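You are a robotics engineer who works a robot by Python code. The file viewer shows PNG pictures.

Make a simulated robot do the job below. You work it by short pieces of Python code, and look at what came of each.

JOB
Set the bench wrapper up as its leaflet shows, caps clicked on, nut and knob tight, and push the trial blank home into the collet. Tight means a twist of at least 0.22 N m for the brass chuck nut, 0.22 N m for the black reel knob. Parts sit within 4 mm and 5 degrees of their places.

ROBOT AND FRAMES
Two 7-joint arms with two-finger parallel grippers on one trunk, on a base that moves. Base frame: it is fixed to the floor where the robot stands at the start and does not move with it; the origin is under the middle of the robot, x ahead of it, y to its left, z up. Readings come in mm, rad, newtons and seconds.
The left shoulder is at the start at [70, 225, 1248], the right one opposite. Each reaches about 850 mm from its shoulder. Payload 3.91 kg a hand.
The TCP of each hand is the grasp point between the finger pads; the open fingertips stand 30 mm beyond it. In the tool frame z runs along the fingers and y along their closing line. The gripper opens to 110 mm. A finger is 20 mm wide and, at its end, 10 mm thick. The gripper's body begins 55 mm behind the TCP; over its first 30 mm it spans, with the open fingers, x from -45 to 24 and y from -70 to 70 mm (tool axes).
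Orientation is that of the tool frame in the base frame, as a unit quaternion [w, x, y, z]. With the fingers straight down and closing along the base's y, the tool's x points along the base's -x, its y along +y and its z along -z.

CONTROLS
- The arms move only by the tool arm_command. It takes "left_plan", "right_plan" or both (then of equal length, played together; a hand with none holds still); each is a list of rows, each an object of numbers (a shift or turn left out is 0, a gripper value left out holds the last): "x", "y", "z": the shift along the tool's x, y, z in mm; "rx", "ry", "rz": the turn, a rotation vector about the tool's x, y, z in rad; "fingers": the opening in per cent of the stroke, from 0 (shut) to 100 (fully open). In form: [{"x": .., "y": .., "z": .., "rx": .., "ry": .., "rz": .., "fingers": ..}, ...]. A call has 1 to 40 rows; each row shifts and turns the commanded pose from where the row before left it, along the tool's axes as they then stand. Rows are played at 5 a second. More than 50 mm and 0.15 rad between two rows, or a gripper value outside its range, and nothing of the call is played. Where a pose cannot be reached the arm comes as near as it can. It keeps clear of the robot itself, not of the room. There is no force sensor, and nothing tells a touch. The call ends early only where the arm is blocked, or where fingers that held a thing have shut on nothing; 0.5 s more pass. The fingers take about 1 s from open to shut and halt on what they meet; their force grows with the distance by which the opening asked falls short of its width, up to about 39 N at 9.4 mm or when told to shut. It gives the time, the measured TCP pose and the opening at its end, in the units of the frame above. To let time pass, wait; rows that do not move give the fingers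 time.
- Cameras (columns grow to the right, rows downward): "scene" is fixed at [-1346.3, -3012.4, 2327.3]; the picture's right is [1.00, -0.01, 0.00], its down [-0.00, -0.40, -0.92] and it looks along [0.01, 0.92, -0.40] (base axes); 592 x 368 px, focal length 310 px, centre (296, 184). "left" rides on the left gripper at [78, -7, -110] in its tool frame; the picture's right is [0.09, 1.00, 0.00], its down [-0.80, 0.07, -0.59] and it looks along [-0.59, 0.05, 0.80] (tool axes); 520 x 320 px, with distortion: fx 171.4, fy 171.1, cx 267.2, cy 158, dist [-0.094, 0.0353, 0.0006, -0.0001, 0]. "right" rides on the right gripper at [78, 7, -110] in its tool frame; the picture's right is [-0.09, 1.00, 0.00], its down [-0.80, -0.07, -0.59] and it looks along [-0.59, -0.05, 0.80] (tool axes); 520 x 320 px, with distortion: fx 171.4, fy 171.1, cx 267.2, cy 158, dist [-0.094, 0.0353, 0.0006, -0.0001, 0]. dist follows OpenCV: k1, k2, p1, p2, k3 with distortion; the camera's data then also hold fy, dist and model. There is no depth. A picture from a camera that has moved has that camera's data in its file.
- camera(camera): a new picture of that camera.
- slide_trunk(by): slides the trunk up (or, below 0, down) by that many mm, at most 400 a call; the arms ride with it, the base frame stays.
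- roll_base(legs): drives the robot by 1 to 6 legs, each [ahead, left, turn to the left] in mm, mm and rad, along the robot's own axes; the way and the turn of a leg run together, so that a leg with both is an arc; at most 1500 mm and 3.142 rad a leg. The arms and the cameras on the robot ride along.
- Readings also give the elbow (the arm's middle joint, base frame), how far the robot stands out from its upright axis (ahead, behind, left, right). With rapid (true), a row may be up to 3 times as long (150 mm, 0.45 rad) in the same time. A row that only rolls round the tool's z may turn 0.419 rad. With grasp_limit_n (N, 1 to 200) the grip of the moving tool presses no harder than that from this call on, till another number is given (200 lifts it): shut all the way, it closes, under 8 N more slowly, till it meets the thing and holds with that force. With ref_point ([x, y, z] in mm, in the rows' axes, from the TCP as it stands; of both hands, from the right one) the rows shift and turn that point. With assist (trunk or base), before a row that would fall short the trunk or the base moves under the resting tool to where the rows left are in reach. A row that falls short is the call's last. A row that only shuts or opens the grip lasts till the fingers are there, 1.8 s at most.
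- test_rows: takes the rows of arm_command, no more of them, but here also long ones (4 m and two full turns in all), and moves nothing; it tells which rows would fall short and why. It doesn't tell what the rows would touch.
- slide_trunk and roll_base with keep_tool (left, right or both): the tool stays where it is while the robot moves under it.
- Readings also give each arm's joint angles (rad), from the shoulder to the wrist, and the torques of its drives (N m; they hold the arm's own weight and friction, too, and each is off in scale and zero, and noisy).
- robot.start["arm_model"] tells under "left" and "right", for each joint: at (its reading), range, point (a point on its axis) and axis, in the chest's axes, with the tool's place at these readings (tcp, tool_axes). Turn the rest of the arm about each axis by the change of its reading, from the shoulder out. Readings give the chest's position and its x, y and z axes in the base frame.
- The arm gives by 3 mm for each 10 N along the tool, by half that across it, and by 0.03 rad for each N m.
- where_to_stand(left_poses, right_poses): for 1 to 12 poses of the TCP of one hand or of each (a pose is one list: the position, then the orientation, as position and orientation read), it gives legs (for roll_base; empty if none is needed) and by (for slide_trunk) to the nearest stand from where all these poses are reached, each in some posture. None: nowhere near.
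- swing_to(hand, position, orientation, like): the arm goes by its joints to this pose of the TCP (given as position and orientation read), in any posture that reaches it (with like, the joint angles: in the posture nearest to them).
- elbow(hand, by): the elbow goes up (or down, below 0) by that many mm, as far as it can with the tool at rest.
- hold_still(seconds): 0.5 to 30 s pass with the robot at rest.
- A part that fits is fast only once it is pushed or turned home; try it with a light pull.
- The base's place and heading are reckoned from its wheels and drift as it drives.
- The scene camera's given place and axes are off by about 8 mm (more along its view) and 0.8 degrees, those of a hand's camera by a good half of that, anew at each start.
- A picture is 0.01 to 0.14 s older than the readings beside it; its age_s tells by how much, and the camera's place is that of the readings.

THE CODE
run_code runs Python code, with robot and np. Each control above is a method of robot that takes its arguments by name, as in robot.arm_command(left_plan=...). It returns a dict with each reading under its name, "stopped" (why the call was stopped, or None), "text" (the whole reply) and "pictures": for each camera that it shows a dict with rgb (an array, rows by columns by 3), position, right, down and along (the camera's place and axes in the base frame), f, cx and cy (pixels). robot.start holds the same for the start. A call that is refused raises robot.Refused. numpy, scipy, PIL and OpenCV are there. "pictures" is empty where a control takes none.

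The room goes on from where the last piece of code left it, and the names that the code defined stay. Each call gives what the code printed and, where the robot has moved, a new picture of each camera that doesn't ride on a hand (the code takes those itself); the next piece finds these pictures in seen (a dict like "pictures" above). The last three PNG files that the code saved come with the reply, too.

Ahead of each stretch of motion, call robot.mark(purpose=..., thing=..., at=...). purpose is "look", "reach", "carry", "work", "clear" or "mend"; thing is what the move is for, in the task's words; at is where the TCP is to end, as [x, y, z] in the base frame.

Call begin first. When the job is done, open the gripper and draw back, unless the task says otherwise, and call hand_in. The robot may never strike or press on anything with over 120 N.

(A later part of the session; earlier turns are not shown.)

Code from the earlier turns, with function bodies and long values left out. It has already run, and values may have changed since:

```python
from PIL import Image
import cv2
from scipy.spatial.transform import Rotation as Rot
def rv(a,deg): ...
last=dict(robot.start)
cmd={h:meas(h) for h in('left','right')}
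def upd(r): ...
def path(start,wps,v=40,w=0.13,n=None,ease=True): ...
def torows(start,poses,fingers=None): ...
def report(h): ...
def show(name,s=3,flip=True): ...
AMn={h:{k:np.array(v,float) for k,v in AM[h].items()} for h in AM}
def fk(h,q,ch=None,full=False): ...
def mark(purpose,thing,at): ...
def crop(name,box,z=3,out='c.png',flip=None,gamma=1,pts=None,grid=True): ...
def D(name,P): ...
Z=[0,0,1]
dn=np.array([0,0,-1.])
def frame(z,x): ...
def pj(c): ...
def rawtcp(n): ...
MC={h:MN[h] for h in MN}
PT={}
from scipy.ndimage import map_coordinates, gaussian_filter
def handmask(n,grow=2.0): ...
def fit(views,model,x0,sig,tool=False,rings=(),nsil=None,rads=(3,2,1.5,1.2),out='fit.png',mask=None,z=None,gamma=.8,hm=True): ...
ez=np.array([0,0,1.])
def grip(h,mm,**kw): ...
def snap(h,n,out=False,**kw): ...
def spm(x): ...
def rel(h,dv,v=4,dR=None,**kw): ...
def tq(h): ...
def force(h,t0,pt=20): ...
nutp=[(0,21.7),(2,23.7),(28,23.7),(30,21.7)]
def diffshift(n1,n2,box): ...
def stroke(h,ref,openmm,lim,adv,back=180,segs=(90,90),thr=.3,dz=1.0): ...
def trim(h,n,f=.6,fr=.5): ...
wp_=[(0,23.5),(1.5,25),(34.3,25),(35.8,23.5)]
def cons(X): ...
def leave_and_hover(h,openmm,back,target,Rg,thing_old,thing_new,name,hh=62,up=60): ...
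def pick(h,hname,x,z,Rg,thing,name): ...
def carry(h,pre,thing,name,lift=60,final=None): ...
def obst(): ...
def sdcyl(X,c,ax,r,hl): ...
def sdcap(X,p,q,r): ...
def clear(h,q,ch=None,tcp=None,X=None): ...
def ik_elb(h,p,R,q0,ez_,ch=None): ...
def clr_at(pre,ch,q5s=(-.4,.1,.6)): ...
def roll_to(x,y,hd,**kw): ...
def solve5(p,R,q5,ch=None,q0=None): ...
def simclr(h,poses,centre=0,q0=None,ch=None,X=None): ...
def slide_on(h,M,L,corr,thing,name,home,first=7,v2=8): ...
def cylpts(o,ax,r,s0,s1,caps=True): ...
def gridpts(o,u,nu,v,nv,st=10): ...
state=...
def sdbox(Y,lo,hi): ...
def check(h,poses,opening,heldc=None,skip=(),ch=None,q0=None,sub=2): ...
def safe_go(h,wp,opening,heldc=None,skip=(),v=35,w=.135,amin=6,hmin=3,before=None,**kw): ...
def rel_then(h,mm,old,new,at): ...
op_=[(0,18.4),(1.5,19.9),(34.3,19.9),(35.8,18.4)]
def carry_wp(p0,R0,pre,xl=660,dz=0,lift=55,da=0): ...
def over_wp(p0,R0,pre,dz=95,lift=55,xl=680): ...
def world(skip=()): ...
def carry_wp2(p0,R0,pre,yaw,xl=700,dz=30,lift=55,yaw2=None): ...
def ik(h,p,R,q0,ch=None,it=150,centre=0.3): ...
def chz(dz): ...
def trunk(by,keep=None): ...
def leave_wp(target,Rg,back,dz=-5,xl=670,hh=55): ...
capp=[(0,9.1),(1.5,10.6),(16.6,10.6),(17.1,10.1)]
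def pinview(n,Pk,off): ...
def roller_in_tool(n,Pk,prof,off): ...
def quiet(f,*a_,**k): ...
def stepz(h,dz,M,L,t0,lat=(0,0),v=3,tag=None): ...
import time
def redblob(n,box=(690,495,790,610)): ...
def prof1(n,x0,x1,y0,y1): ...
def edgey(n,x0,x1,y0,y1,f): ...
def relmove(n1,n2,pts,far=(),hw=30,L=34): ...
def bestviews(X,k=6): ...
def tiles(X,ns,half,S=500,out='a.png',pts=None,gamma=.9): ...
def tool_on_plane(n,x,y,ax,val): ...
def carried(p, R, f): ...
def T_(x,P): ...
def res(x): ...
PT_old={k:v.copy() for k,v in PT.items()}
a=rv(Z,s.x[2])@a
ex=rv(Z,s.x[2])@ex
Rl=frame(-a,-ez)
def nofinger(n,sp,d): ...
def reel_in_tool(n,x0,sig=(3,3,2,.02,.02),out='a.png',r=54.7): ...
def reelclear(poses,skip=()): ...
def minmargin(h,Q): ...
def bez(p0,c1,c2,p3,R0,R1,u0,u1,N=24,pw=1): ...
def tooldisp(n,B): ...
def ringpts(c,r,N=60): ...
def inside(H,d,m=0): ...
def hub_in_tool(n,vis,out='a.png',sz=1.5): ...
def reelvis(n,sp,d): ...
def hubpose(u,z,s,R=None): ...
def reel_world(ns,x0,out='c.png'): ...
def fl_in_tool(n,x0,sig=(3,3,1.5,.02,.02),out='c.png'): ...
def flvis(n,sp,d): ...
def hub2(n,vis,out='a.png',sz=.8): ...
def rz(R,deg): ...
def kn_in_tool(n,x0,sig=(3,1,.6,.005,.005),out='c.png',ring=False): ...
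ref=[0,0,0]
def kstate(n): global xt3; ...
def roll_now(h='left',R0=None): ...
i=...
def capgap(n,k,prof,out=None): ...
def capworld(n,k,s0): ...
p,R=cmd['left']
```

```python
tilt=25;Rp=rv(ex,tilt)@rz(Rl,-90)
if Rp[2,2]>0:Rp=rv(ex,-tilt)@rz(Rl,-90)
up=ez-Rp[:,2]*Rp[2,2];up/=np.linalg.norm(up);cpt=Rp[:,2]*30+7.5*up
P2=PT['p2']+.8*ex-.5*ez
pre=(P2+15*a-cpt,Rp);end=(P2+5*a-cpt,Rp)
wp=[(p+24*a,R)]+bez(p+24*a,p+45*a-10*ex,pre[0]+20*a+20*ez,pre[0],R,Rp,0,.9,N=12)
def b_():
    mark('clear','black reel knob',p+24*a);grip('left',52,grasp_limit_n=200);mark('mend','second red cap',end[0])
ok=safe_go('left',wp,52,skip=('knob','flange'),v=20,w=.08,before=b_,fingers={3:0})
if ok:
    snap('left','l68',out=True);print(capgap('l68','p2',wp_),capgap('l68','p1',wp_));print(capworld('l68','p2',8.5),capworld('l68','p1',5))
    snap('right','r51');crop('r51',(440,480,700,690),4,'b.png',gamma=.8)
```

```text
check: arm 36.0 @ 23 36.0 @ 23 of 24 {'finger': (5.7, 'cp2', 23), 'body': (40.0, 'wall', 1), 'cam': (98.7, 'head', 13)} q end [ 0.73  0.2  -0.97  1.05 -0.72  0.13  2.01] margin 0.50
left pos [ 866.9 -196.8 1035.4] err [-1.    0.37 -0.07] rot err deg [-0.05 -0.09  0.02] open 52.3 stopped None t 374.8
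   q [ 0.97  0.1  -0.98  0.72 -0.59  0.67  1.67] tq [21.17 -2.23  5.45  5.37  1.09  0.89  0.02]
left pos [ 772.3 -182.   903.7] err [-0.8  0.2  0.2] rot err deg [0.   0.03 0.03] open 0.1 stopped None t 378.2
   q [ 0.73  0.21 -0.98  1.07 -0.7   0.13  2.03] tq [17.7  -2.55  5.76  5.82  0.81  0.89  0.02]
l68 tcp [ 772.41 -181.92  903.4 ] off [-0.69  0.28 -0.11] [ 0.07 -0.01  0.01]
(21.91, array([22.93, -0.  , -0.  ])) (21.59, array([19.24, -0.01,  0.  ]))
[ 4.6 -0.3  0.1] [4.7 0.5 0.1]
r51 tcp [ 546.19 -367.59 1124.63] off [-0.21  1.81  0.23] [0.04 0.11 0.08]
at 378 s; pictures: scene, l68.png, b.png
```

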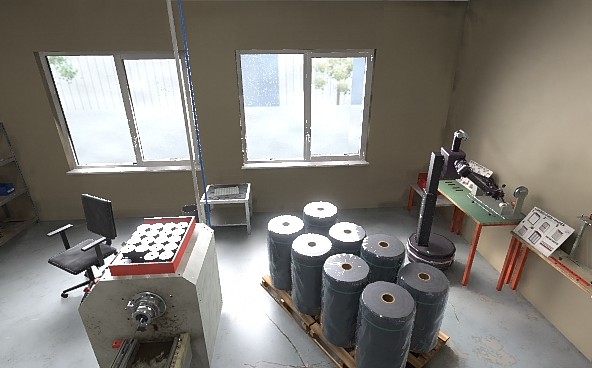

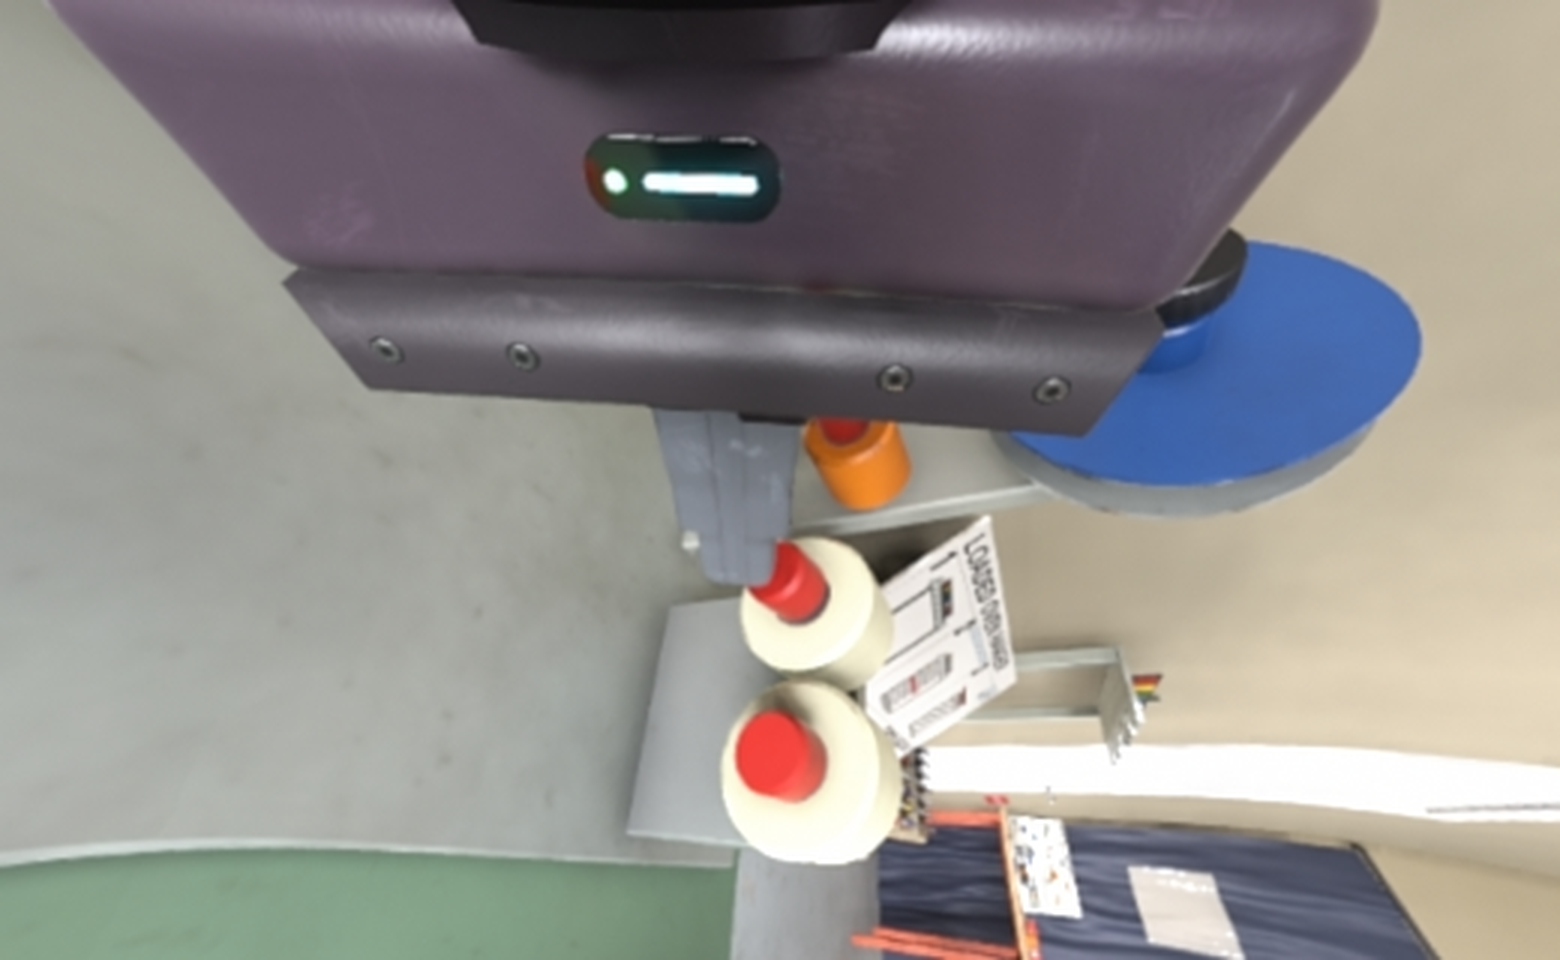

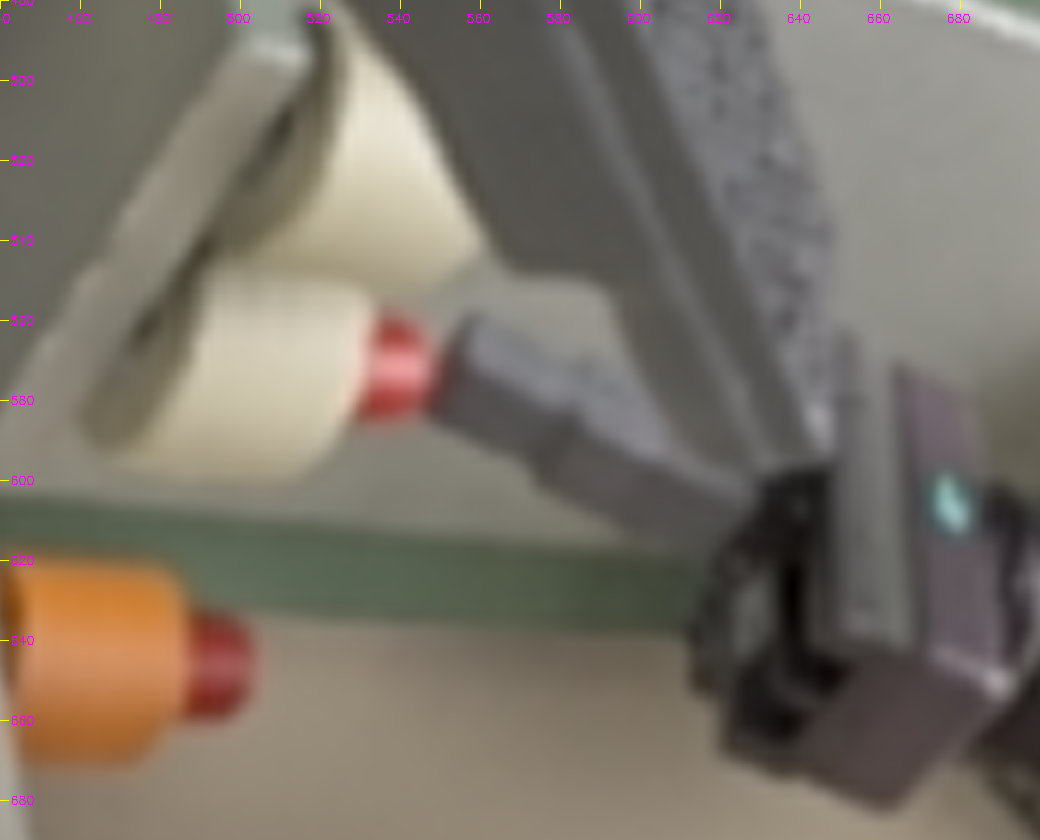

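```python
t0=tq('left');p,R=cmd['left']
rel('left',-23.5*a,v=4);F=force('left',t0)
snap('left','l69');print('edge s',(rawtcp('l69')[0]+cpt-P2)@a)
snap('right','r52')
Image.fromarray(np.hstack([crop(n,(460,520,620,690),4,None,gamma=.8) for n in('r51','r52')])).save('b.png')
Image.fromarray(np.hstack([crop(n,(690,480,960,900),2.6,None,gamma=1) for n in('l68','l69')])).save('a.png')
print(capgap('l69','p2',wp_),capgap('l69','p1',wp_))
```

```text
left pos [ 775.2 -193.3  904.7] err [ 0.78 12.36  1.2 ] rot err deg [ 0.41  0.14 -0.03] open 0.1 stopped None t 379.8
   q [ 0.76  0.16 -0.99  1.   -0.7   0.13  2.02] tq [ 19.79 -11.11   5.49   7.94   2.92   1.22   0.08]
   force by hand (ex,a,z) [  5.98 -22.29  -5.32] dtq7 0.06
l69 tcp [ 775.25 -193.47  904.72] off [ 0.83 12.2   1.22] [ 0.38  0.12 -0.02]
edge s 3.6298500966356793
r52 tcp [ 546.05 -365.5  1125.58] off [-0.35  3.9   1.18] [-0.2   0.06  0.22]
(19.99, array([16.74, -0.01, -0.01])) (20.8, array([19.06, -0.  ,  0.  ]))
at 380 s; pictures: scene, b.png, a.png
```

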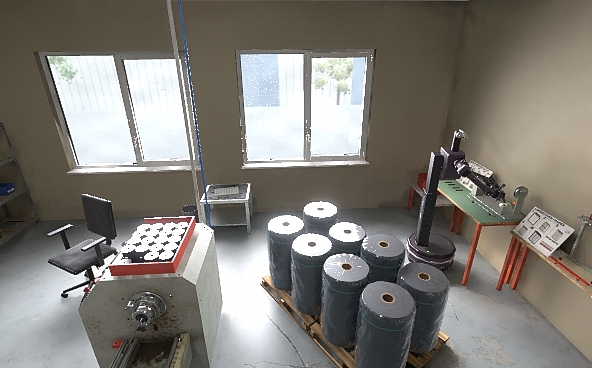

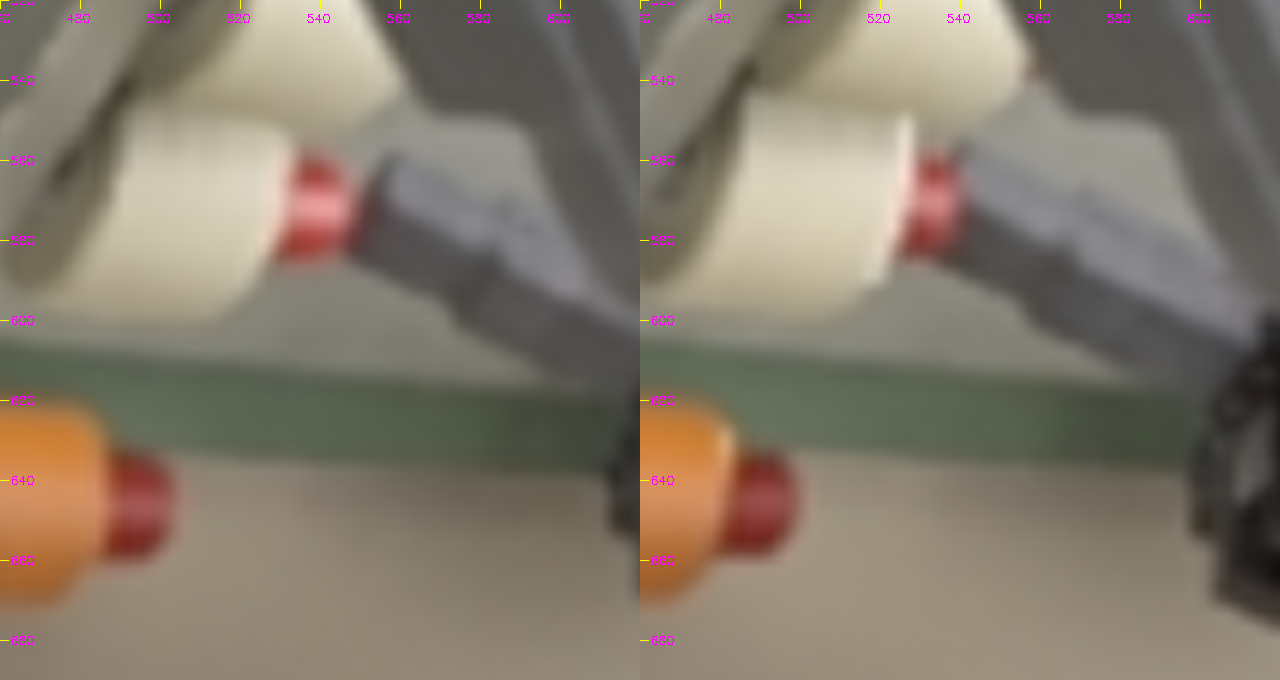

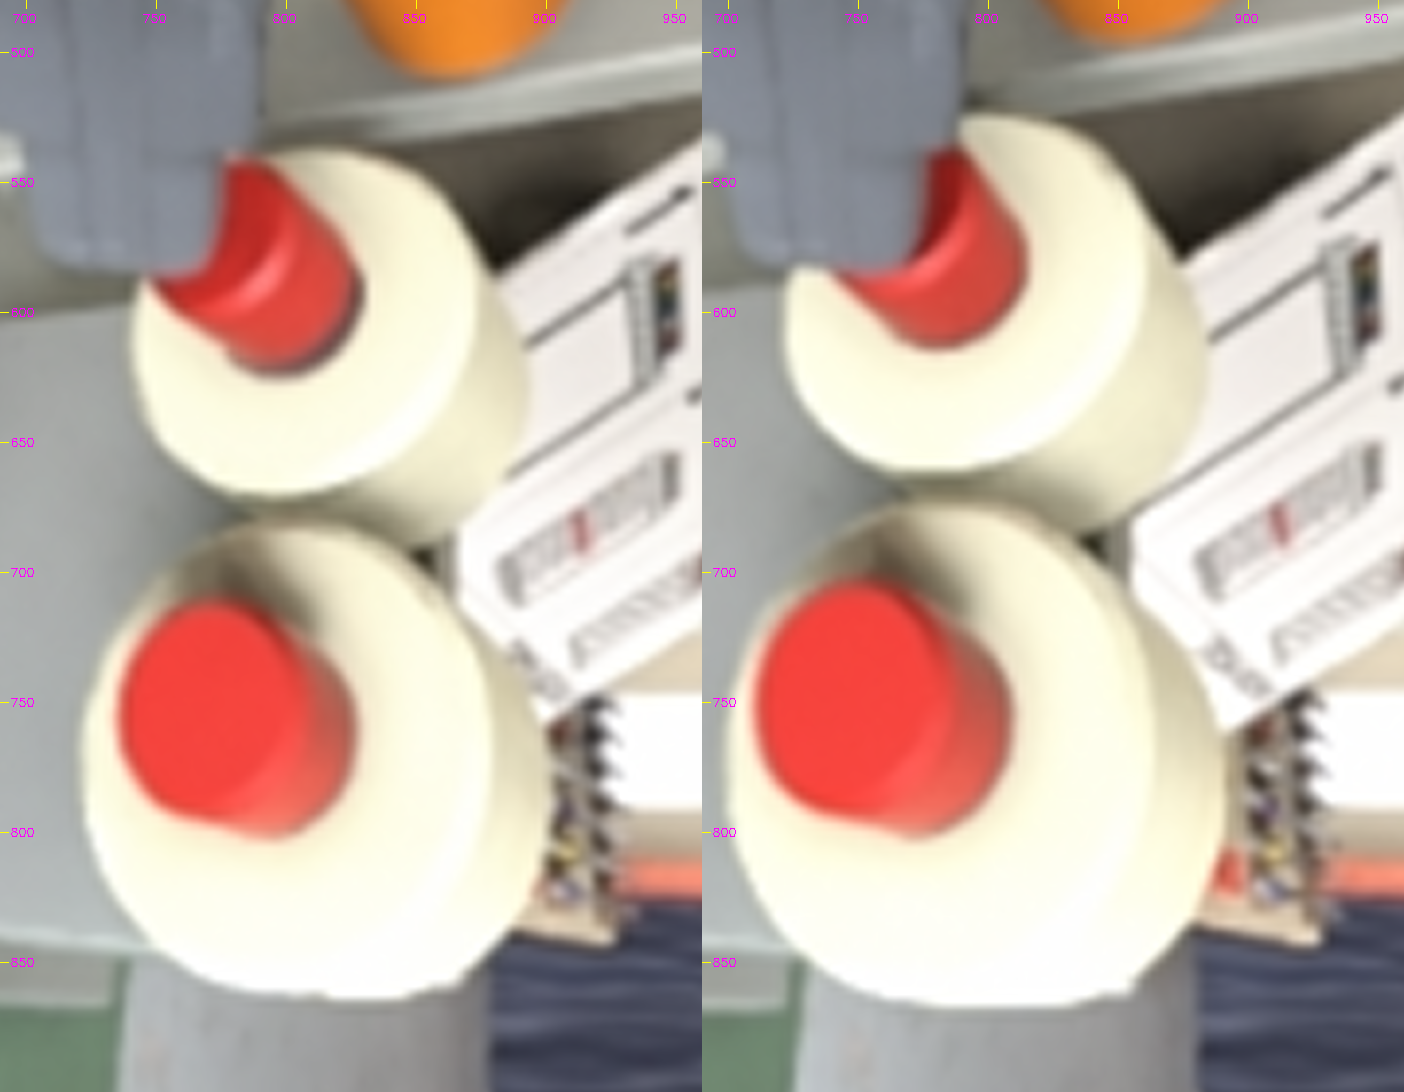

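```python
rel('left',-9*a-1*ex+.8*ez,v=3);F=force('left',t0)
snap('left','l70');print('edge s',(rawtcp('l70')[0]+cpt-P2)@a)
feat=[PT['p1']+5*a,PT['p1']-15*a+25*ez,PT['p1']-15*a-25*ez,PT['p1']-15*a-25*ex,PT['p4']-34*a-65*ez,PT['p4']-34*a-65*ex,PT['p4']-34*a+65*ez,PT['b4'],PT['b3'],PT['p3']-40*a,PT['p2']-30*a+25*ez]
relmove('l69','l70',feat,[(1150,690),(1000,800),(1130,740),(900,940),(1480,810)],L=30)
Image.fromarray(np.hstack([crop(n,(700,500,920,700),3.4,None,gamma=1) for n in('l69','l70')])).save('a.png')
print('cap',diffshift('l69','l70',(775,560,825,625)),'roller',diffshift('l69','l70',(825,520,895,600)),'p1cap',diffshift('l69','l70',(700,690,820,810)))
```

```text
left pos [ 774.5 -194.6  904.6] err [ 0.58 20.11  0.3 ] rot err deg [0.57 0.11 0.13] open 0.1 stopped None t 381.0
   q [ 0.78  0.16 -1.02  1.   -0.68  0.13  2.04] tq [ 19.6  -17.49   5.28  11.03   3.14   2.08   0.13]
   force by hand (ex,a,z) [  4.77 -32.95  -5.7 ] dtq7 0.11
l70 tcp [ 774.03 -194.75  904.27] off [ 0.11 19.95 -0.04] [0.56 0.1  0.11]
edge s 2.416591382908631
   move l69 l70 tip shift [-0.07 -0.21  0.82] rot deg [-0.   -0.08 -0.07] n 13 rms 0.39
cap (array([-0.86, -1.1 ], dtype=float32), 0.998) roller (array([ 0.11, -0.05], dtype=float32), 0.999) p1cap (array([-1.46, -0.34], dtype=float32), 0.98)
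at 381 s; pictures: scene, a.png
```

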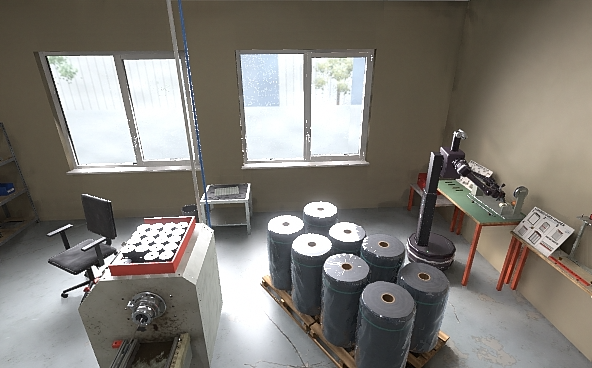

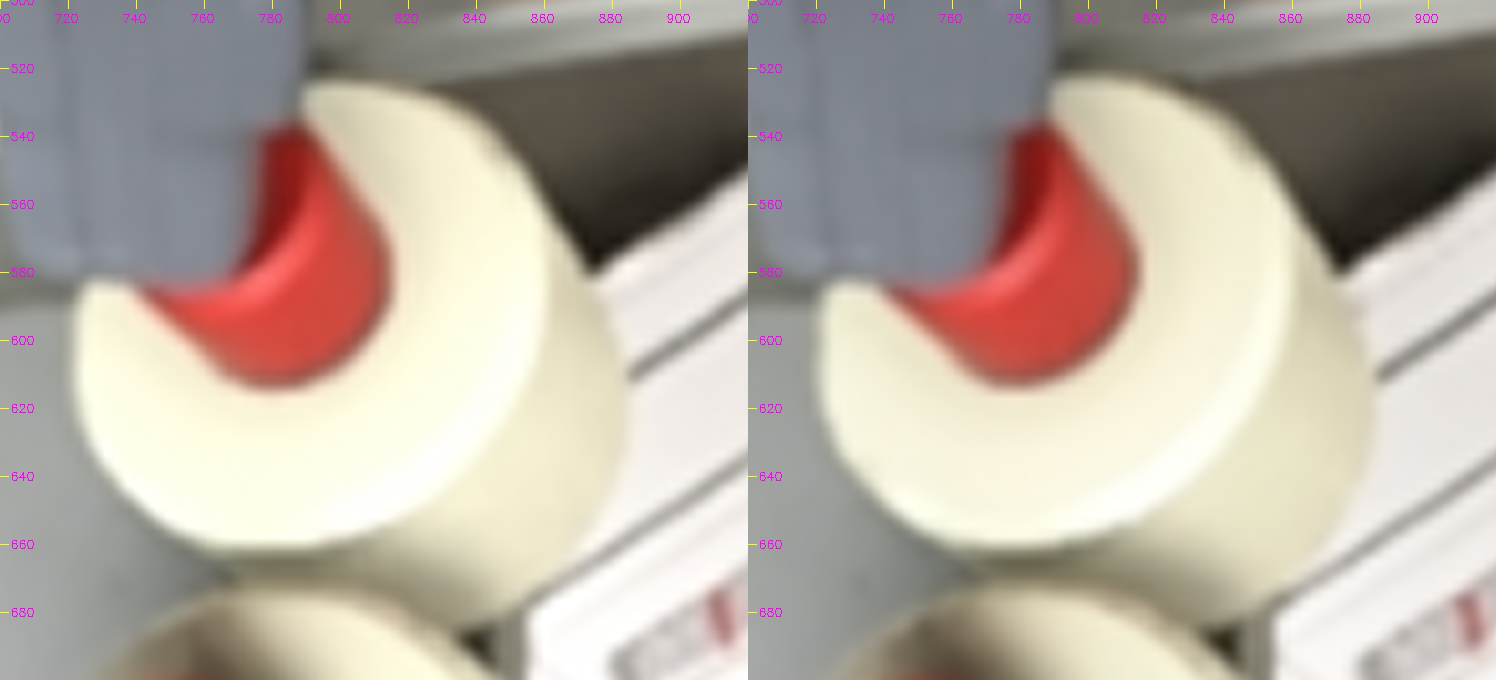

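```python
M=PT['mouth'];NF=M-17*a;print(M,NF,PT['bl_l'],PT['bl_r'],cmd['right'],last['right_joint angles'])
Rs=frame(a,ez);qr0=np.array(last['right_joint angles'])
for roll in(-90,-45,0,45,90):
    Rn=rz(Rs,roll);pre=(NF-38*a,Rn);end=(NF-10*a,Rn)
    p,R=cmd['right'];wp=bez(p,p+[20,120,0],pre[0]-70*ex+50*ez,pre[0],R,Rn,0,.9)+[end]
    poses=path(cmd['right'],wp,35,.13);print(roll,len(poses),np.degrees(Rot.from_matrix(R.T@Rn).magnitude()));check('right',poses,64);Q=simclr('right',poses)[1]
    print('   elbow',fk('right',Q[-1],None,True)[2][[3,4,5]].round().tolist())
bd=PT['bl_r']-PT['bl_l'];BL=np.linalg.norm(bd);bd/=BL;G=PT['bl_l']+255*bd;print(G,BL,np.degrees(np.arctan2(-bd@ex,-bd@a)))
for sg in(1,-1):
    for tl in(0,20):
        Rb=frame(dn+np.tan(np.radians(tl))*a,sg*a)
        for nm,pp in(('pick',G+[0,0,15]),('pre',NF-265*a+[0,0,15]),('home',NF-205*a+[0,0,15])):
            print(sg,tl,nm,ik('right',pp,Rb,qr0))
print(bestviews(G,8),bestviews(PT['bl_r'],6),bestviews(PT['bl_l']+100*bd,6))
```

```text
[730.88  93.18 915.22] [731.84  76.21 915.22] [576.53 136.68 831.42] [ 605.79 -361.58  830.72] (array([ 546.4, -369.4, 1124.4]), array([[ 0.41,  0.7 ,  0.58],
       [-0.16, -0.57,  0.8 ],
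       [ 0.9 , -0.42, -0.12]])) [0.949, 1.962, -1.616, 2.014, 0.328, 1.056, -1.447]
-90 19 121.55308046813695
  check: arm 4.0 @ 33 4.0 @ 33 of 38 {'finger': (5.4, 'head', 34), 'body': (47.1, 'plate', 37), 'cam': (63.3, 'blank', 37)} q end [ 0.97  0.08 -2.15  0.62  0.96  1.03 -3.  ] margin 0.00
   elbow [[504.0, -242.0, 1117.0], [682.0, -166.0, 906.0], [743.0, -123.0, 915.0]]
-45 17 81.26079562171458
  check: arm 23.0 @ 29 22.0 @ 29 of 34 {'finger': (8.1, 'head', 33), 'body': (32.3, 'plate', 33), 'cam': (98.4, 'plate', 31)} q end [ 0.96  0.23 -1.79  0.89  0.16  1.09 -2.9 ] margin 0.16
   elbow [[496.0, -284.0, 1122.0], [688.0, -161.0, 950.0], [743.0, -123.0, 915.0]]
0 17 47.84487046189234
  check: arm 26.0 @ 29 27.0 @ 28 of 34 {'finger': (4.9, 'head', 30), 'body': (58.8, 'cp1', 22), 'cam': (102.0, 'head', 33)} q end [ 0.94  0.24 -1.7   0.89 -0.01  1.09 -2.25] margin 0.44
   elbow [[493.0, -285.0, 1119.0], [694.0, -161.0, 958.0], [743.0, -123.0, 915.0]]
45 17 43.09860997258705
  check: arm 28.0 @ 28 28.0 @ 28 of 34 {'finger': (4.9, 'head', 30), 'body': (32.0, 'plate', 31), 'cam': (92.4, 'flange', 23)} q end [ 0.92  0.24 -1.63  0.89 -0.16  1.09 -1.59] margin 0.43
   elbow [[492.0, -284.0, 1117.0], [699.0, -161.0, 963.0], [743.0, -123.0, 915.0]]
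90 17 72.87430111983318
  check: arm 29.0 @ 28 29.0 @ 28 of 34 {'finger': (5.1, 'head', 30), 'body': (47.1, 'plate', 33), 'cam': (70.3, 'flange', 21)} q end [ 0.91  0.23 -1.56  0.87 -0.3   1.09 -0.91] margin 0.41
   elbow [[491.0, -281.0, 1114.0], [705.0, -161.0, 968.0], [743.0, -123.0, 915.0]]
[ 591.48 -117.88  831.06] 499.12497362816663 -0.15118764747728042
1 0 pick (array([ 1.41,  0.48, -2.02,  1.8 , -1.08, -0.25, -2.07]), np.float64(0.0003484043959802563), np.float64(1.197904122164631e-05), np.float64(0.3862214918798941))
1 0 pre (array([ 1.69,  0.38, -2.13,  1.37, -1.08,  0.21, -2.35]), np.float64(0.0009966551211666999), np.float64(6.539413697823532e-06), np.float64(0.3855843265676744))
1 0 home (array([ 1.69,  0.25, -2.11,  1.36, -1.08,  0.22, -2.23]), np.float64(0.0009198489155580801), np.float64(1.3446944759939045e-05), np.float64(0.38411704927977586))
1 20 pick (array([ 1.21,  0.77, -1.81,  1.82, -0.9 , -0.11, -2.42]), np.float64(0.0007301184405594501), np.float64(1.0876270551784544e-05), np.float64(0.5692385496958967))
1 20 pre (array([ 1.61,  0.56, -2.04,  1.35, -0.93,  0.42, -2.5 ]), np.float64(0.0011768224515491107), np.float64(5.927539835638785e-06), np.float64(0.5016012202393907))
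1 20 home (array([ 1.58,  0.47, -1.99,  1.38, -0.93,  0.35, -2.39]), np.float64(0.0009260609574601481), np.float64(9.721997093869024e-06), np.float64(0.5400158079970846))
-1 0 pick (array([ 1.38,  0.49, -1.98,  1.8 , -1.11, -0.27,  1.05]), np.float64(0.0007552906814138591), np.float64(1.101892977573753e-05), np.float64(0.3589414377460023))
-1 0 pre (array([ 1.65,  0.4 , -2.05,  1.35, -1.14,  0.17,  0.75]), np.float64(0.0006212036633653201), np.float64(1.2684210159085324e-05), np.float64(0.3292441987281496))
-1 0 home (array([ 1.65,  0.27, -2.06,  1.35, -1.13,  0.18,  0.88]), np.float64(0.0005987901243860363), np.float64(1.3446039644275352e-05), np.float64(0.33838576642178153))
-1 20 pick (array([ 1.09,  0.78, -1.66,  1.8 , -0.98, -0.15,  0.67]), np.float64(0.00045955225121306083), np.float64(1.2470136872476461e-05), np.float64(0.4892679946919961))
-1 20 pre (array([ 1.52,  0.58, -1.89,  1.32, -1.04,  0.35,  0.56]), np.float64(0.0005139325854014743), np.float64(1.3331340932075624e-05), np.float64(0.4244019839300359))
-1 20 home (array([ 1.51,  0.49, -1.86,  1.36, -1.02,  0.29,  0.69]), np.float64(0.00040326755658592976), np.float64(1.2092416197162751e-05), np.float64(0.4439684066893004))
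[(115, 'l34', array([882., 940.])), (118, 'l25', array([587., 730.])), (145, 'l14', array([1215.,  824.])), (160, 'l33', array([849., 909.])), (166, 'l24', array([638., 759.])), (195, 'l13', array([1049.,  824.])), (227, 'r7', array([996., 509.])), (316, 'l19', array([1402.,  582.]))] [(116, 'l20', array([825., 752.])), (176, 'l19', array([804., 773.])), (193, 'l14', array([ 35., 696.])), (236, 'l13', array([272., 737.])), (316, 'r3', array([988., 658.])), (390, 'l9', array([985., 542.]))] [(102, 'r8', array([907., 949.])), (102, 'r9', array([905., 950.])), (164, 'l25', array([1357.,  749.])), (174, 'r7', array([841., 944.])), (202, 'l24', array([1176.,  768.])), (207, 'r18', array([1521.,  632.]))]
at 381 s; pictures: none, as the robot has not moved
```

```python
bo=PT_old['bl_l'];bdo=PT_old['bl_r']-bo;bdo/=np.linalg.norm(bdo)
for n,s0,s1,r0 in(('l20',440,490,5),('l19',400,490,5),('l34',240,330,6),('l33',230,340,6),('l25',180,280,6),('l24',160,300,6),('l24',15,70,3.5)):
    x=quiet(fit,[n],lambda x:(bo+x[0]*ex,bdo,[(s0,x[1]),(s1,x[2])]),[0,r0,r0],[3,2,2],rads=(5,3,2,1.5,1),out=None,mask=lambda n,sp,d:(sp[:,1]>0)&nofinger(n,sp,d));print(n,s0,s1,x)
x=fit(['l57','l58'],lambda x:(x[:3],bd,[(0,x[3]-1),(1,x[3]),(60,x[3])]),[*PT['bl_l'],3.5],[3,3,1,1],rads=(3,2,1.5,1),out='c.png',mask=lambda n,sp,d:(sp[:,0]<2)&nofinger(n,sp,d))
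crop('l24',(0,560,1560,960),1,'a.png',pts=np.array([bo+s_*bdo for s_ in range(0,500,50)]))
crop('l19',(400,560,1560,960),1.3,'b.png',pts=np.array([bo+s_*bdo for s_ in range(0,501,50)]))
```

```text
l20 440 490 [-1.09  5.27  6.37]
l19 400 490 [0.03 5.42 5.76]
l34 240 330 [-0.07  4.97  7.11]
l33 230 340 [-0.01  5.11  5.29]
l25 180 280 [0.18 5.57 5.74]
l24 160 300 [-0.46  5.39  5.86]
l24 15 70 [0.8  2.25 2.15]
fit [577.65 137.91 829.66   2.68] sd [0.53 0.16 0.53 0.06] rms px 0.29
at 381 s; pictures: c.png, a.png, b.png
```

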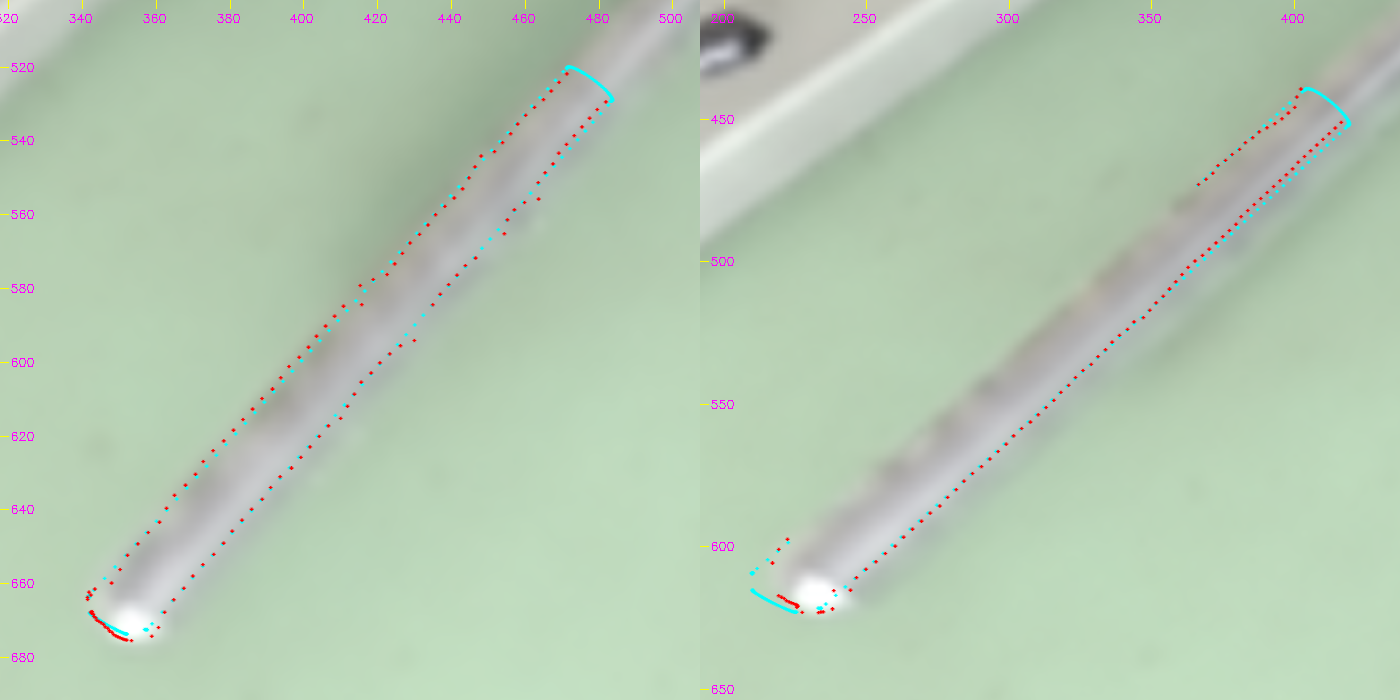

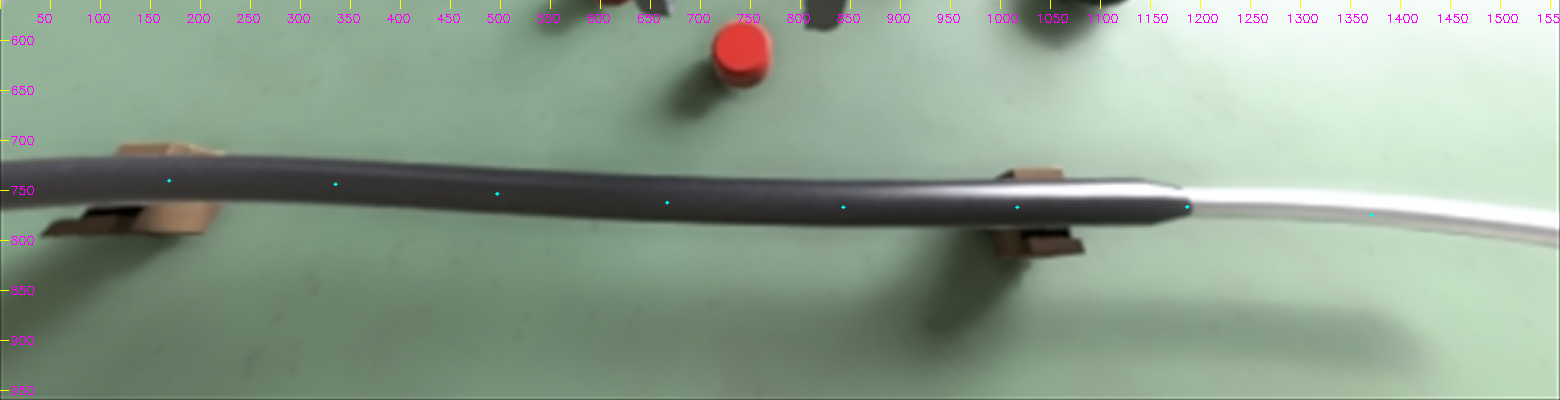

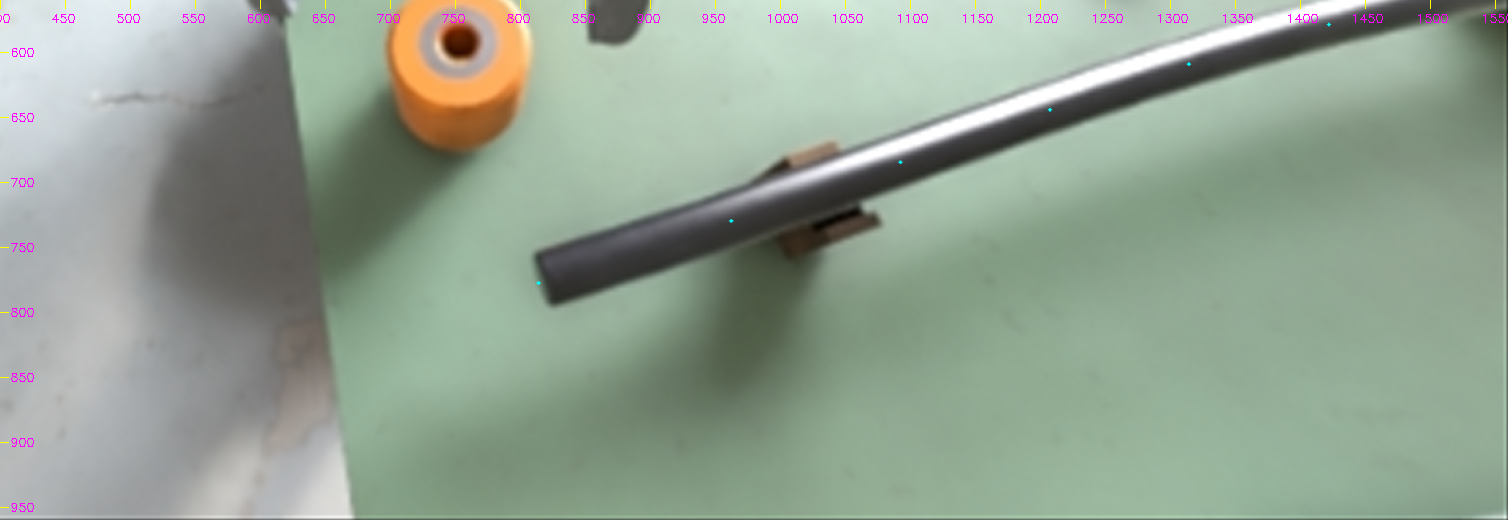

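```python
PT['bl_l']=np.array([577.0,137.3,830.7]);bd=PT['bl_r']-PT['bl_l'];BL=np.linalg.norm(bd);bd/=BL;G=PT['bl_l']+265*bd
Rb=frame(dn,-a)
def boxpts(lo,hi,st=20):
    g=np.array(np.meshgrid(*[np.linspace(l,h,int((h-l)/st)+2) for l,h in zip(lo,hi)])).reshape(3,-1).T;return g
HANDP=np.vstack([boxpts([-12,-45,-55],[12,45,30]),boxpts([-45,-57,-135],[26,57,-55]),boxpts([20,-28,-145],[110,28,-92]),boxpts([-40,-40,-240],[40,40,-135],30)])
sw=[]
for roll in(30,60,90,120):sw.append(NF-10*a+HANDP@rz(Rs,roll).T)
Gp=NF-277*a
for f in np.linspace(0,1,6):
    g_=G+(Gp-G)*f;g_[2]=935;sw.append(g_+[0,0,15]+HANDP@Rb.T);sw.append(np.array([g_+s_*a for s_ in np.arange(-230,266,15)]))
sw.append(NF-205*a+[0,0,15]+HANDP@Rb.T)
XS=np.vstack(sw+[v[::3] for v in world().values()]);print(len(XS))
tL,RmL=MC['left'];hm=handmask('l69');from scipy.ndimage import distance_transform_edt
free=~hm;free[0]=free[-1]=False;free[:,0]=free[:,-1]=False
fm=np.zeros(hm.shape,np.uint8);cv2.fillConvexPoly(fm,cv2.convexHull(pj((boxpts([-11,-16,-55],[11,16,31])-tL)@RmL).astype(np.int32)),1);free&=fm==0
DT=distance_transform_edt(free)-distance_transform_edt(~free)
lo,hi=AMn['left']['range'].T;q0=np.array(last['left_joint angles'])
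def parkcost(q,info=False):
    P,R=fk('left',q);c=P+R@tL;T=np.array([NF+30*a,NF-70*a,NF+24*ez,NF-24*ez]);Yc=((T-P)@R-tL)@RmL
    Yc[:,2]=np.maximum(Yc[:,2],.3*np.linalg.norm(Yc,axis=1));uv=pj(Yc);uvc=np.clip(uv,[0,0],[519,319]);vis=(map_coordinates(DT,[uvc[:,1],uvc[:,0]],order=1)-np.linalg.norm(uv-uvc,axis=1)).min()
    Y=(XS-P)@R;cl=min(sdbox(Y,[-12,-16,-55],[12,16,30]).min(),sdbox(Y,[-45,-57,-135],[26,57,-55]).min(),sdbox(Y,[20,-28,-145],[110,28,-92]).min(),clear('left',q,X=XS).min())
    v=c-NF;dist=np.linalg.norm(v);el=np.degrees(np.arctan2(v[2],-v@ex));az=np.degrees(np.arcsin(v@a/dist));mg=np.minimum(q-lo,hi-q).min()
    rot=Rot.from_matrix(cmd['left'][1].T@R).magnitude()
    if info:return dict(P=P.round(),z=R[:,2].round(2),x=R[:,0].round(2),cam=c.round(),vis=round(vis),cl=round(cl),dist=round(dist),el=round(el),az=round(az),mg=round(mg,2),rot=round(np.degrees(rot)))
    pos=lambda x:max(x,0)
    return .3*np.sum((q-q0)**2)+.5*rot**2+(pos(12-vis)/8)**2+(pos(35-cl)/6)**2+(pos(dist-200)/50)**2+(pos(el-35)/10)**2+(pos(az-8)/5)**2+(pos(.2-mg)/.05)**2
from scipy.optimize import minimize
sols=[];tt=time.time()
for zdir,xdir,pp in(([.5,0,-.85],[-1,0,0],[600,90,1000]),([.6,-.6,-.5],[-1,-1,0],[610,100,1010]),([.9,-.2,-.4],[0,-1,0],[620,130,1010]),([.3,-.3,-.9],[0,-1,0],[590,160,1000]),([.3,-.3,-.9],[0,1,0],[520,20,960]),([0,0,-1],[-1,0,0],[510,90,900])):
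    q=ik('left',np.array(pp,float),frame(zdir,xdir),q0)[0];r_=minimize(parkcost,q,method='Powell',options=dict(maxfev=1200,xtol=.01,ftol=.003));sols.append((r_.fun,r_.x));print(round(r_.fun,2),r_.x,parkcost(r_.x,True))
print(time.time()-tt)
```

```text
7916
2.09 [ 0.9   0.81 -1.22  2.3  -0.9  -0.86  1.97] {'P': array([ 648.,  -15., 1026.]), 'z': array([ 0.49, -0.52, -0.7 ]), 'x': array([-0.58,  0.4 , -0.71]), 'cam': array([ 544.,   63., 1051.]), 'vis': 47, 'cl': 35, 'dist': 232, 'el': 36, 'az': -1, 'mg': np.float64(0.21), 'rot': 68}
1.92 [ 1.66  0.99 -2.12  2.21 -0.26 -0.1   2.09] {'P': array([ 643.,   -1., 1015.]), 'z': array([ 0.14, -0.76, -0.63]), 'x': array([-0.75,  0.33, -0.57]), 'cam': array([ 565.,  101., 1048.]), 'vis': 11, 'cl': 34, 'dist': 215, 'el': 39, 'az': 9, 'mg': np.float64(0.3), 'rot': 46}
1.49 [-0.12  0.98 -0.48  2.31 -0.21 -0.43  1.82] {'P': array([ 685.,   57., 1018.]), 'z': array([ 0.6 , -0.68, -0.42]), 'x': array([-0.78, -0.38, -0.49]), 'cam': array([ 560.,   97., 1035.]), 'vis': 30, 'cl': 36, 'dist': 211, 'el': 35, 'az': 8, 'mg': np.float64(0.21), 'rot': 38}
1.78 [-0.39  0.36 -0.03  2.32 -0.64 -0.55  1.54] {'P': array([ 685.,   67., 1018.]), 'z': array([ 0.64, -0.65, -0.42]), 'x': array([-0.76, -0.46, -0.45]), 'cam': array([ 558.,   97., 1039.]), 'vis': 34, 'cl': 36, 'dist': 215, 'el': 36, 'az': 8, 'mg': np.float64(0.2), 'rot': 39}
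2.92 [ 1.76  0.6  -1.97  2.25 -0.9  -0.75  2.71] {'P': array([ 678.,   -6., 1037.]), 'z': array([ 0.58, -0.38, -0.72]), 'x': array([-0.65,  0.33, -0.69]), 'cam': array([ 562.,   50., 1066.]), 'vis': 31, 'cl': 35, 'dist': 229, 'el': 41, 'az': -4, 'mg': np.float64(0.26), 'rot': 69}
2.29 [ 1.    0.66 -1.27  2.24 -1.17 -1.12  2.36] {'P': array([ 677.,   -8., 1036.]), 'z': array([ 0.66, -0.36, -0.66]), 'x': array([-0.6 ,  0.28, -0.75]), 'cam': array([ 556.,   42., 1053.]), 'vis': 23, 'cl': 35, 'dist': 226, 'el': 38, 'az': -6, 'mg': np.float64(0.28), 'rot': 72}
21.431731462478638
at 381 s; pictures: none, as the robot has not moved
```

```python
Rpark=rv(Z,38)@Rp;Ppark=np.array([662,68,1025.])
p,R=cmd['left'];w1=p+30*a
wpl=[(p+10*a,R),(p+20*a,R),(w1,R)]+bez(w1,w1+40*a+20*ez,Ppark+[30,-80,-10],Ppark,R,Rpark,.1,1)
pl=path(cmd['left'],wpl[:3],12,.1,ease=False)+path((w1,R),wpl[3:],30,.1)
check('left',pl[2:],1,q0=last['left_joint angles']);Ql=simclr('left',pl)[1];print(len(pl),parkcost(Ql[-1],True))
Rn=rz(Rs,45);pre=(NF-40*a,Rn);p,R=cmd['right']
wpr=bez(p,p+[10,120,0],pre[0]-60*ex+40*ez-25*a,pre[0],R,Rn,0,.9)
pr=path(cmd['right'],wpr,35,.13);check('right',pr,68);Qr=simclr('right',pr)[1]
def armpts(h,q):
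    P,R,pts,_=fk(h,q,None,True);return np.vstack([P+HANDP[::2]@R.T]),np.vstack([np.linspace(pts[i],pts[j],12) for i,j in((1,3),(3,4),(4,5))])
from scipy.spatial import cKDTree
def armgap(ql,qr):
    (A,A2),(B,B2)=armpts('left',ql),armpts('right',qr);d=lambda X,Y:cKDTree(X).query(Y)[0].min()
    return round(min(d(A,B),d(A,B2)-45,d(A2,B)-45,d(A2,B2)-90))
for delay in(2,4,6):
    n=max(len(pl),delay+len(pr));print(delay,n,[armgap(Ql[min(i,len(pl)-1)],Qr[min(max(i-delay,0),len(pr)-1)]) for i in range(n)])
```

```text
check: arm 27.0 @ 7 26.0 @ 7 of 26 {'finger': (7.2, 'cp2', 0), 'body': (25.8, 'head', 21), 'cam': (76.3, 'head', 8)} q end [-0.11  1.16 -0.58  2.39 -0.05 -0.42  2.44] margin 0.12
15 {'P': array([ 662.,   68., 1025.]), 'z': array([ 0.6 , -0.68, -0.42]), 'x': array([-0.75, -0.66,  0.  ]), 'cam': array([ 544.,   90., 1081.]), 'vis': -5, 'cl': 50, 'dist': 251, 'el': 42, 'az': 6, 'mg': np.float64(0.12), 'rot': 38}
  check: arm 18.0 @ 27 19.0 @ 27 of 32 {'finger': (14.0, 'head', 30), 'body': (32.0, 'plate', 31), 'cam': (81.4, 'flange', 23)} q end [ 0.93  0.29 -1.64  0.9  -0.17  1.14 -1.59] margin 0.43
2 18 [269, 273, 278, 253, 226, 198, 169, 140, 112, 89, 77, 70, 66, 63, 56, 48, 52, 58]
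4 20 [269, 273, 278, 280, 283, 258, 231, 204, 179, 156, 137, 124, 116, 110, 97, 74, 56, 48, 52, 58]
6 22 [269, 273, 278, 280, 283, 288, 295, 270, 246, 224, 204, 188, 174, 165, 148, 121, 97, 74, 56, 48, 52, 58]
at 381 s; pictures: none, as the robot has not moved
```

```python
Rpark=frame([.6,-.68,-.42],[-.78,-.38,-.49]);Ppark=np.array([664,66,1025.])
p,R=cmd['left']
wpl=[(p+10*a,R),(p+20*a,R),(w1,R)]+bez(w1,w1+35*a+35*ez,Ppark+[30,-80,10],Ppark,R,Rpark,.1,1)
pl=path(cmd['left'],wpl[:3],12,.1,ease=False)+path((w1,R),wpl[3:],30,.1)
cl_=check('left',pl[2:],1,q0=last['left_joint angles']);Ql=simclr('left',pl)[1];inf=parkcost(Ql[-1],True);print(len(pl),inf)
delay=4;n=max(len(pl),delay+len(pr));gaps=[armgap(Ql[min(i,len(pl)-1)],Qr[min(max(i-delay,0),len(pr)-1)]) for i in range(n)];print(gaps)
PL=pl+[pl[-1]]*(n-len(pl));PR=[cmd['right']]*delay+pr+[pr[-1]]*(n-delay-len(pr))
rl=torows(cmd['left'],PL);rr=torows(cmd['right'],PR,{delay:68});tr=robot.test_rows(left_plan=rl,right_plan=rr)['text'];print(tr)
if inf['vis']>10 and cl_[0]>15 and cl_[1]>5 and min(gaps)>35 and 'every row' in tr:
    mark('mend','brass chuck nut',NF-6*a)
    r=robot.arm_command(left_plan=rl,right_plan=rr);upd(r);cmd['left']=PL[-1];cmd['right']=PR[-1];report('left');report('right')
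    if r['stopped']:print(r['text'])
    snap('left','l71',out=True);snap('right','r53',out=True);print(nutp)
```

```text
check: arm 38.0 @ 0 38.0 @ 0 of 26 {'finger': (7.2, 'cp2', 0), 'body': (44.9, 'head', 22), 'cam': (84.5, 'head', 8)} q end [ 0.08  1.23 -0.8   2.39  0.03 -0.43  1.91] margin 0.13
15 {'P': array([ 664.,   66., 1025.]), 'z': array([ 0.6 , -0.68, -0.42]), 'x': array([-0.78, -0.38, -0.49]), 'cam': array([ 539.,  105., 1043.]), 'vis': 33, 'cl': 49, 'dist': 233, 'el': 34, 'az': 10, 'mg': np.float64(0.13), 'rot': 38}
[269, 273, 278, 277, 277, 249, 220, 191, 165, 141, 122, 109, 99, 92, 76, 58, 51, 47, 51, 56]
every row is in reach
left pos [ 666.    66.3 1027.1] err [2.  0.3 2.1] rot err deg [-0.22 -0.04  0.16] open 0.1 stopped None t 386.1
   q [ 0.04  1.27 -0.78  2.4   0.06 -0.41  1.92] tq [6.12 6.31 5.81 5.74 1.67 0.49 0.02]
right pos [737.2  35.6 914.3] err [ 3.12 -0.67 -0.92] rot err deg [-0.01 -0.    0.21] open 67.5 stopped None t 386.1
   q [ 0.94  0.29 -1.63  0.92 -0.19  1.11 -1.6 ] tq [22.7  -2.68  6.82  3.31  1.03  0.64 -0.04]
l71 tcp [ 665.95   66.96 1026.45] off [1.95 0.96 1.45] [-0.27  0.01  0.14]
r53 tcp [735.98  36.48 914.5 ] off [ 1.9   0.21 -0.71] [-0.02 -0.03  0.18]
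[(0, 21.7), (2, 23.7), (28, 23.7), (30, 21.7)]
at 386 s; pictures: scene, l71.png, r53.png
```

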